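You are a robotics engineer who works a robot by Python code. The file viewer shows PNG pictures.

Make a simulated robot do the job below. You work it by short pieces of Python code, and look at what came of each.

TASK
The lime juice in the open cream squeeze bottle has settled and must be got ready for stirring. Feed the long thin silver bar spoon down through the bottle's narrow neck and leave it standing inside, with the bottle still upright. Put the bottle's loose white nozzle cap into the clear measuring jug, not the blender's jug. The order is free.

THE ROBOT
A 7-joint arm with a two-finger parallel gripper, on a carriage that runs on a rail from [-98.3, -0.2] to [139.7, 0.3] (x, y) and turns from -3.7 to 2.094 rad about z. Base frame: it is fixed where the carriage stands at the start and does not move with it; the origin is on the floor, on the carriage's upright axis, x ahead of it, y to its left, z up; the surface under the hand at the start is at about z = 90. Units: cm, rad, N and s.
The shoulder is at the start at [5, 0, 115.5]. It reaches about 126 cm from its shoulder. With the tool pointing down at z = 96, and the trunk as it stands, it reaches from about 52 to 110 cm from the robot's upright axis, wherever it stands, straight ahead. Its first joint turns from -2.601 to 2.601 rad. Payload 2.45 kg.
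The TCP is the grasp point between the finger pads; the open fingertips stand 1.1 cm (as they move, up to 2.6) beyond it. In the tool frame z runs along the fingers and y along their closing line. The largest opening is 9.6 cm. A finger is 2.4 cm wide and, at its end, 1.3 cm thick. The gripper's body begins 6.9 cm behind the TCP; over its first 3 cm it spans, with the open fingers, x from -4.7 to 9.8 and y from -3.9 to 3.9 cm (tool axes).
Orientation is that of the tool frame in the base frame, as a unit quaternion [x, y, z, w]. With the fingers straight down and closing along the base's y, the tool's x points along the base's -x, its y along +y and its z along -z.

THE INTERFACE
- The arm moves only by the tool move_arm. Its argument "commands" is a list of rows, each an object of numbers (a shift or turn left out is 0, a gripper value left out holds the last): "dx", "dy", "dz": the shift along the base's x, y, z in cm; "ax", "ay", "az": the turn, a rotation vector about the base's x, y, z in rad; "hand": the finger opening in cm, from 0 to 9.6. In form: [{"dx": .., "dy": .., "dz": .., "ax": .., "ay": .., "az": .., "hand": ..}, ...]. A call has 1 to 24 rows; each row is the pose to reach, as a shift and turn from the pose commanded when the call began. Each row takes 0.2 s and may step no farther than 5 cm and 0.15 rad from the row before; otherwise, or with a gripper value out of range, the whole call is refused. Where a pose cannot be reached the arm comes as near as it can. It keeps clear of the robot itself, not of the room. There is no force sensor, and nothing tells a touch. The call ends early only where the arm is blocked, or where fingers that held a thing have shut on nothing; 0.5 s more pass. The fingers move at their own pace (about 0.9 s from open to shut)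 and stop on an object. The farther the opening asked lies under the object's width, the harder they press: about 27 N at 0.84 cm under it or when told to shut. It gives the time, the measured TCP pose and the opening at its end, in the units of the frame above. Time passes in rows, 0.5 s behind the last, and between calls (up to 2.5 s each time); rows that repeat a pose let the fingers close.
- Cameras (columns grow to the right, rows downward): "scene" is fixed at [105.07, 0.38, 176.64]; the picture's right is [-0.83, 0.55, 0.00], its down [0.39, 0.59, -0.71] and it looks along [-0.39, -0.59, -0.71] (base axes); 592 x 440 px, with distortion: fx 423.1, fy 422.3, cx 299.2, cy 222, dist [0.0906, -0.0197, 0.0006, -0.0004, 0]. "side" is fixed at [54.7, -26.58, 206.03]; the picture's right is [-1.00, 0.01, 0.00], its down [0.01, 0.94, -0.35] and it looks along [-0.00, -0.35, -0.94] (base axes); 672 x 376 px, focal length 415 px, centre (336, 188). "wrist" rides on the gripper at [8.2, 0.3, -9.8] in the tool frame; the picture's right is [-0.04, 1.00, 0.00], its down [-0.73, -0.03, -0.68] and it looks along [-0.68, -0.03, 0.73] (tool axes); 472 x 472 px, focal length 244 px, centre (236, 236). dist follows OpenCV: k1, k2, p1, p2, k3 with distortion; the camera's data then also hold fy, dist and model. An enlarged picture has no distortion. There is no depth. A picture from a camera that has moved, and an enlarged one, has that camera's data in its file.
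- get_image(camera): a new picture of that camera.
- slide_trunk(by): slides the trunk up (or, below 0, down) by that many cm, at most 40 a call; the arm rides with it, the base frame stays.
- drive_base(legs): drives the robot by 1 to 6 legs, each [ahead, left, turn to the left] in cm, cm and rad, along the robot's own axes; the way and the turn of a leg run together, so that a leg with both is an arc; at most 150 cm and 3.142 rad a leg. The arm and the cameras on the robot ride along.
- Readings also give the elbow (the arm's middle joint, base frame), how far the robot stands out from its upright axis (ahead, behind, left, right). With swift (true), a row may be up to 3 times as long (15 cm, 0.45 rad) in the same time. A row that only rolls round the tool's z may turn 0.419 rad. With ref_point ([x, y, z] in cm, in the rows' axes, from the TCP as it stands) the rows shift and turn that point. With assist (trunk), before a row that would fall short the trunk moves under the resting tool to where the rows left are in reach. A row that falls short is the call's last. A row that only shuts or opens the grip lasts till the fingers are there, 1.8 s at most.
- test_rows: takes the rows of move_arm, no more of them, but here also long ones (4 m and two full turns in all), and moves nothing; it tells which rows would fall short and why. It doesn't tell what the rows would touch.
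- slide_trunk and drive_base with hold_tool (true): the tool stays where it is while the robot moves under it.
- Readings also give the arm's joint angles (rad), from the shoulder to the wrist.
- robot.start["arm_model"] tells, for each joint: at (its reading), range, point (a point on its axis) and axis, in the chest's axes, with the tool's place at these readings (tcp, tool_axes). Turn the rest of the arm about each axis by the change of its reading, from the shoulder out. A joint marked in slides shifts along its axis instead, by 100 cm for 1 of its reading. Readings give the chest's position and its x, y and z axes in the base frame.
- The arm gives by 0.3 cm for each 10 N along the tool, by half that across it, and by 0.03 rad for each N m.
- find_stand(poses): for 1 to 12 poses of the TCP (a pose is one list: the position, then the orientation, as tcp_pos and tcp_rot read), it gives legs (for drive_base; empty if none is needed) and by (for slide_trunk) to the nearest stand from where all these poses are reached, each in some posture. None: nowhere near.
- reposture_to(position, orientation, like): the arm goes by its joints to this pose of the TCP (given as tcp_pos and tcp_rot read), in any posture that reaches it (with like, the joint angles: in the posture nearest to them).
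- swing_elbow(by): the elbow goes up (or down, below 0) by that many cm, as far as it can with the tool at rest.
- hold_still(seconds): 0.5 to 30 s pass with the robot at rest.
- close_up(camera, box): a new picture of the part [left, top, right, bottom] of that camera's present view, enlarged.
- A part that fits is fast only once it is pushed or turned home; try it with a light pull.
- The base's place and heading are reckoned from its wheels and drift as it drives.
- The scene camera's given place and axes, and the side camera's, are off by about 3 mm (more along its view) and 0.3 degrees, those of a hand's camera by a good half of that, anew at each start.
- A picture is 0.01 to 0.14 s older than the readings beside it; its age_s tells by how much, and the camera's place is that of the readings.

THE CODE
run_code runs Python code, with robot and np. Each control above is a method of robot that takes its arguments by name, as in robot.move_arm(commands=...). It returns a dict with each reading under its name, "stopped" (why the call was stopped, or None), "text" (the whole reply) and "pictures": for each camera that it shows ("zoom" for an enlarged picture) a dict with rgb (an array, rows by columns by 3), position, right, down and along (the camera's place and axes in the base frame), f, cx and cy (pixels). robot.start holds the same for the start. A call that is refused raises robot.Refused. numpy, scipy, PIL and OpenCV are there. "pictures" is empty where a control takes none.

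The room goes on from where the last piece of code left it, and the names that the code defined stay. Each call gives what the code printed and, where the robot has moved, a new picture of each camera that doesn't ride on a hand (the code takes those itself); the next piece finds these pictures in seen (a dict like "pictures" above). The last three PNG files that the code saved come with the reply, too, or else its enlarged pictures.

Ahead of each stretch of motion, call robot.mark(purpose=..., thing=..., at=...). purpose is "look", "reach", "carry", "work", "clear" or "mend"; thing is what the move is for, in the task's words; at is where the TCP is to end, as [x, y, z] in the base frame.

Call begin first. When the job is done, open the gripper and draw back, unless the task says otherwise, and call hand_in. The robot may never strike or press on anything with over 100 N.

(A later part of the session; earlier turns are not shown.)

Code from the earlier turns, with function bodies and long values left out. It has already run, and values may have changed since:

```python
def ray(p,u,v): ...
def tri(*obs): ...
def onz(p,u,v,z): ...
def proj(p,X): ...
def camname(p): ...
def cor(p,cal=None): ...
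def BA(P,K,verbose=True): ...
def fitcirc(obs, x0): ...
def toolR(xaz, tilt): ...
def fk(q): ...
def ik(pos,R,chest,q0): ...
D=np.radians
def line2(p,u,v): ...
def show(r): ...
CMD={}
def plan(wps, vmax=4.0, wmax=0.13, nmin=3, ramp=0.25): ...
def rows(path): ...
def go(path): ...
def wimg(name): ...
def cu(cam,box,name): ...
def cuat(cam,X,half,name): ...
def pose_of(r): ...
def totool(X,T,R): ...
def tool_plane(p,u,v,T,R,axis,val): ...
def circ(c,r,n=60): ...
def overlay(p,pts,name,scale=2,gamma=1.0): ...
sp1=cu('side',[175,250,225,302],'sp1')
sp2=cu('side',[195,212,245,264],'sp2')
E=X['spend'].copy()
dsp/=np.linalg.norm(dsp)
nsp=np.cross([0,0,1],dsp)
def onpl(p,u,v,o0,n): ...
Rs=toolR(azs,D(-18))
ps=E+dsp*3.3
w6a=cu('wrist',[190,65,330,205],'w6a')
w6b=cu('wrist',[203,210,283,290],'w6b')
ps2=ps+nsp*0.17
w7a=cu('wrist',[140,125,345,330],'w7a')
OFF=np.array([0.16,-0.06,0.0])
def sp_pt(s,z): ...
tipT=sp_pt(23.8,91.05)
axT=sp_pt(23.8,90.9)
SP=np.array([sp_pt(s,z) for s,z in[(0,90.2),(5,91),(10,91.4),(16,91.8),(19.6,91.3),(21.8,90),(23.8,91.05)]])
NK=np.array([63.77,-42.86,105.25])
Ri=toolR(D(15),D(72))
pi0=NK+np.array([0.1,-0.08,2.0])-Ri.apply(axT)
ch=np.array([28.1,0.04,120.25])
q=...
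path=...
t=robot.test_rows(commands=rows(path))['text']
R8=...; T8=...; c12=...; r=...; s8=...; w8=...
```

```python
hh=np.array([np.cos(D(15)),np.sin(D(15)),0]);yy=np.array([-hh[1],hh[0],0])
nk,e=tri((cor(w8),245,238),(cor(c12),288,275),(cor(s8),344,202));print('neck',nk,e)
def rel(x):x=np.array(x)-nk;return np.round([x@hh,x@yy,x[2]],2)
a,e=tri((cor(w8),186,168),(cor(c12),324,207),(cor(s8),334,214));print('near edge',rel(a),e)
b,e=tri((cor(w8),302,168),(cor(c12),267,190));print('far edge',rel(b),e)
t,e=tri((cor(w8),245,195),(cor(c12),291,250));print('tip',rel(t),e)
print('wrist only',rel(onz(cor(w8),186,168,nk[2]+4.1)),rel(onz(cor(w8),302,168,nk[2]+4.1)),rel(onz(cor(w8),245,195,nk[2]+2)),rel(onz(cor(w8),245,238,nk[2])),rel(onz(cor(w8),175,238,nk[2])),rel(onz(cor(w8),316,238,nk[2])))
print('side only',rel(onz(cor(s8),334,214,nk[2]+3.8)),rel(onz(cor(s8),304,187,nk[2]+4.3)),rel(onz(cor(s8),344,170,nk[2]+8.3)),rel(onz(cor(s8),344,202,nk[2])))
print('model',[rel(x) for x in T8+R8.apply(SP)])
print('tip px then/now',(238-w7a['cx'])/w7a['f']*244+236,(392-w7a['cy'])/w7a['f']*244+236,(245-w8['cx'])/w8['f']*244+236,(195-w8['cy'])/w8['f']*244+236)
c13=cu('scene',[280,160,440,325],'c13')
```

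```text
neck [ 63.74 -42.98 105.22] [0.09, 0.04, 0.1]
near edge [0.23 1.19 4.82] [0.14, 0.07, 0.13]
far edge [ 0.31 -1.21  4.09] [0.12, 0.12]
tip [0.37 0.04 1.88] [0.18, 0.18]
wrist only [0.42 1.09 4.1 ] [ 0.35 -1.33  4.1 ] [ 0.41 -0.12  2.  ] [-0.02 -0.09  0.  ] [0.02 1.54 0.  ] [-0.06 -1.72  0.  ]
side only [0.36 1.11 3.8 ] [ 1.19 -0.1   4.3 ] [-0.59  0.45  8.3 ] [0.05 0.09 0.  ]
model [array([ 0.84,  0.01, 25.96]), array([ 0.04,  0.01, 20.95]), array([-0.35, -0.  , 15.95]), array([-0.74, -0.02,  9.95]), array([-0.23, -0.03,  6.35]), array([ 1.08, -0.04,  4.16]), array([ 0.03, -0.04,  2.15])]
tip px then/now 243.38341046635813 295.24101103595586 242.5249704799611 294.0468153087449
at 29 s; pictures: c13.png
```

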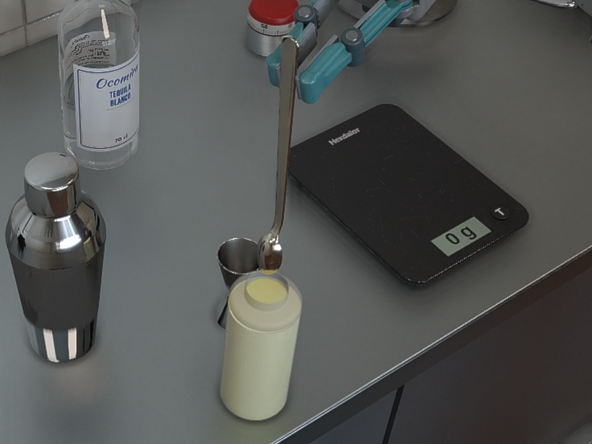

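```python
pi1=pi0-0.3*hh+0.03*yy
pend=pi1-[0,0,16.55]
robot.mark(purpose='carry',thing='bar spoon',at=pend.tolist())
dz=[0.2,0.6,1.2,1.9,2.7,3.5,4.4,5.4,6.6,8.0,9.6,11.2,12.8,14.2,15.3,16.0,16.4,16.55]
fr=[0.4,0.85]+[1]*16
path=[(pi0+(pi1-pi0)*f-[0,0,z],Ri,0.4) for z,f in zip(dz,fr)]
r=go(path);T9,R9=pose_of(r)
w9=wimg('w9');c14=cu('scene',[290,200,410,325],'c14');s10=cu('side',[270,240,340,300],'s10')
```

```text
{'stopped': None, 'time': 32.5, 'tcp_pos': [61.68, -43.48, 111.32], 'tcp_rot': [0.802, 0.104, 0.584, -0.074], 'width': 1.37, 'joint angles': [1.393, 1.525, 0.017, 0.017, 1.255, -1.634, 1.501], 'chest position': [28.1, 0.04, 120.25], 'robot x, y, heading': [27.74, -0.06, 0.002]}
cmd [ 61.66 -43.5  111.2 ] rot err [-0.0022 -0.0024 -0.0059] rows 18
at 32 s; pictures: scene, side, w9.png, c14.png, s10.png
```

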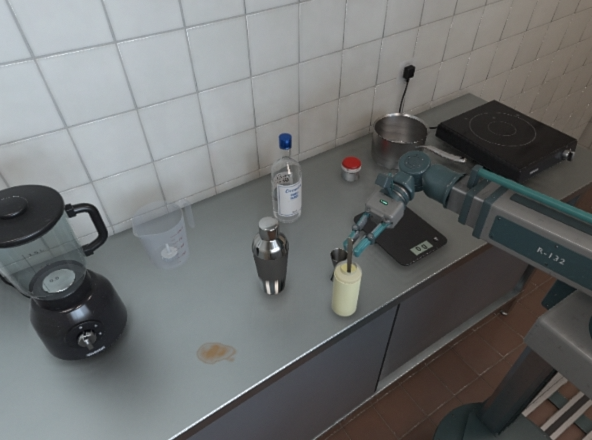

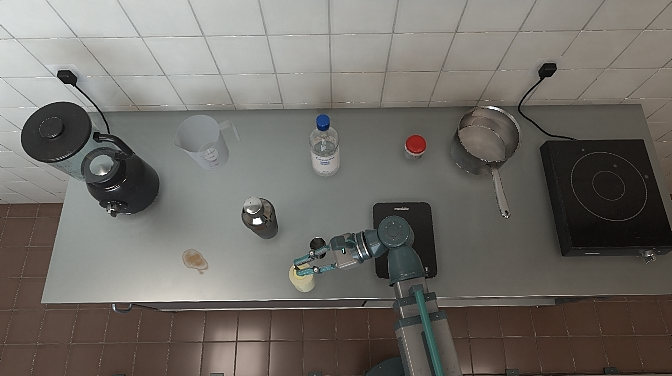

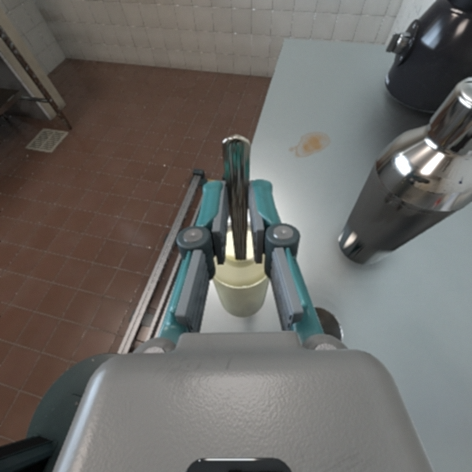

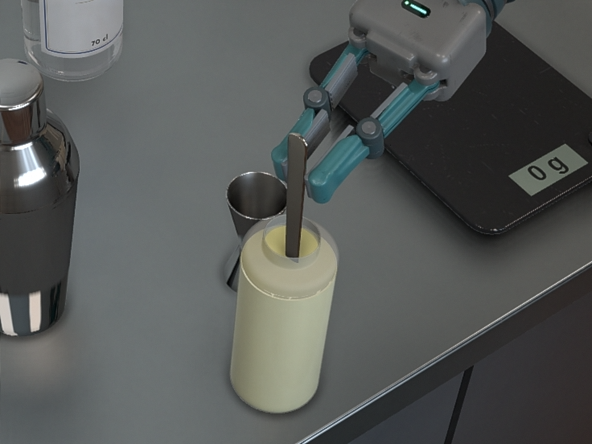

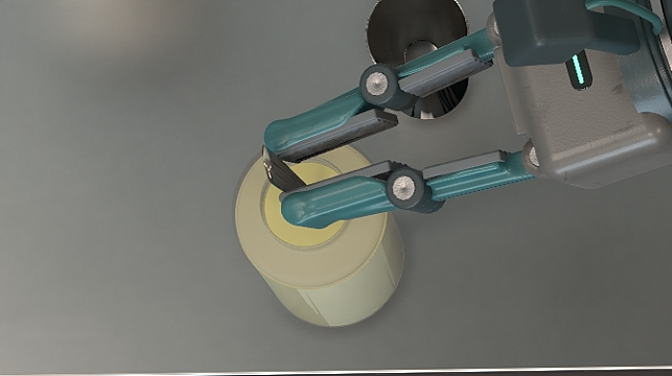

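```python
pout=pend-9*hh+[0,0,11]
robot.mark(purpose='clear',thing='bar spoon',at=pout.tolist())
CMD['h']=7.5
path=[(pend,Ri,7.5)]+plan([(pend-5*hh+[0,0,3],Ri,7.5),(pout,Ri,7.5)],vmax=2.8)
t=robot.test_rows(commands=rows(path))['text'];print(t)
if 'every row' in t:
    r=go(path)
    c15=cu('scene',[290,200,410,325],'c15');s11=cu('side',[160,100,360,310],'s11');c16=cu('scene',[115,185,210,280],'c16')
```

```text
every row is in reach
{'stopped': None, 'time': 35.4, 'tcp_pos': [52.82, -45.82, 122.12], 'tcp_rot': [0.802, 0.104, 0.583, -0.074], 'width': 7.51, 'joint angles': [1.571, 1.742, 0.03, 0.03, 1.292, -1.866, 1.656], 'chest position': [28.1, 0.04, 120.25], 'robot x, y, heading': [27.74, -0.06, 0.002]}
cmd [ 52.97 -45.83 122.2 ] rot err [-0.0024 -0.0008 -0.0058] rows 9
at 35 s; pictures: scene, side, c15.png, s11.png, c16.png
```

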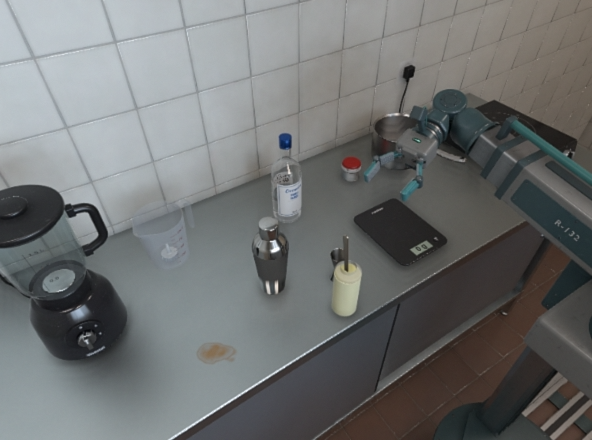

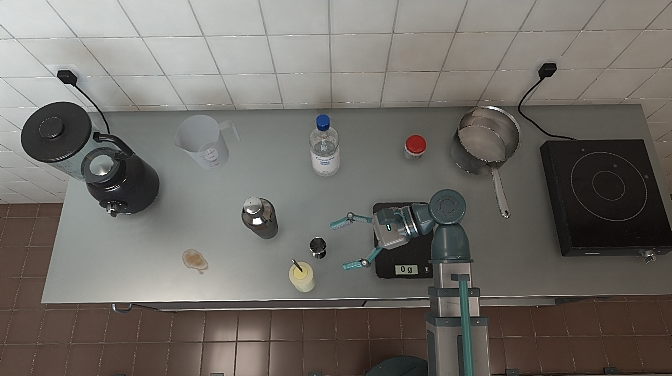

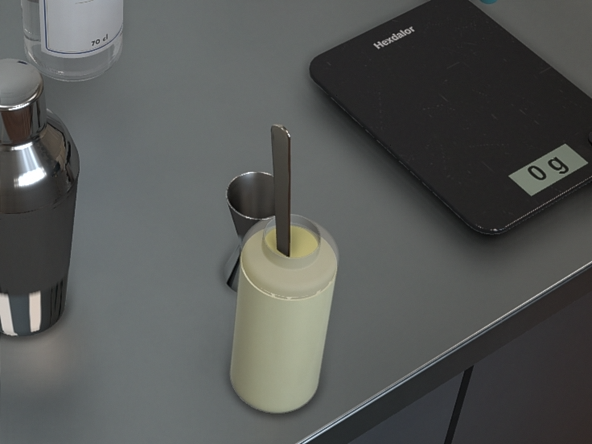

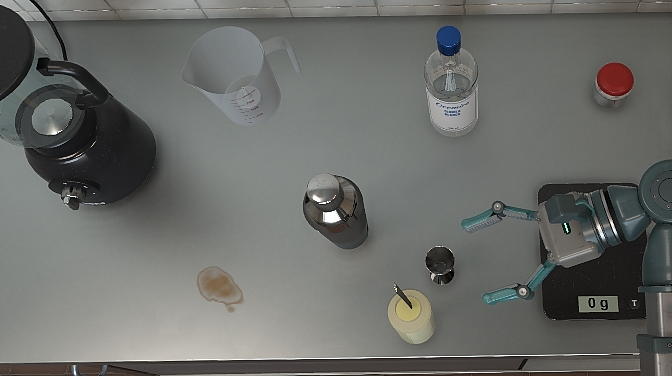

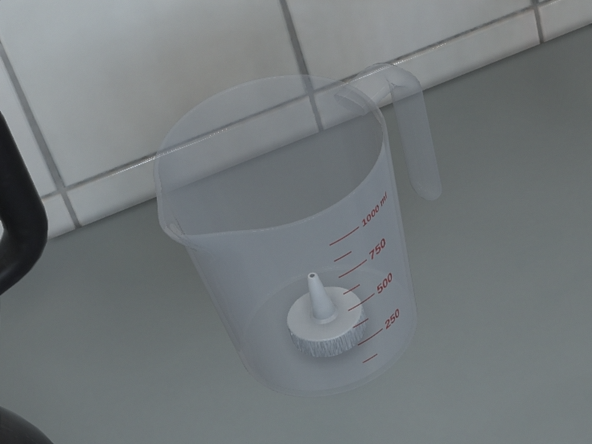

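```python
print(tri((cor(c15),279,125),(cor(s11),396,287)))
```

```text
(array([ 64.56, -44.13, 114.37]), [0.07, 0.07])
at 35 s; pictures: none, as the robot has not moved
```

Request:
hand_in()

```text
Handed in.
```

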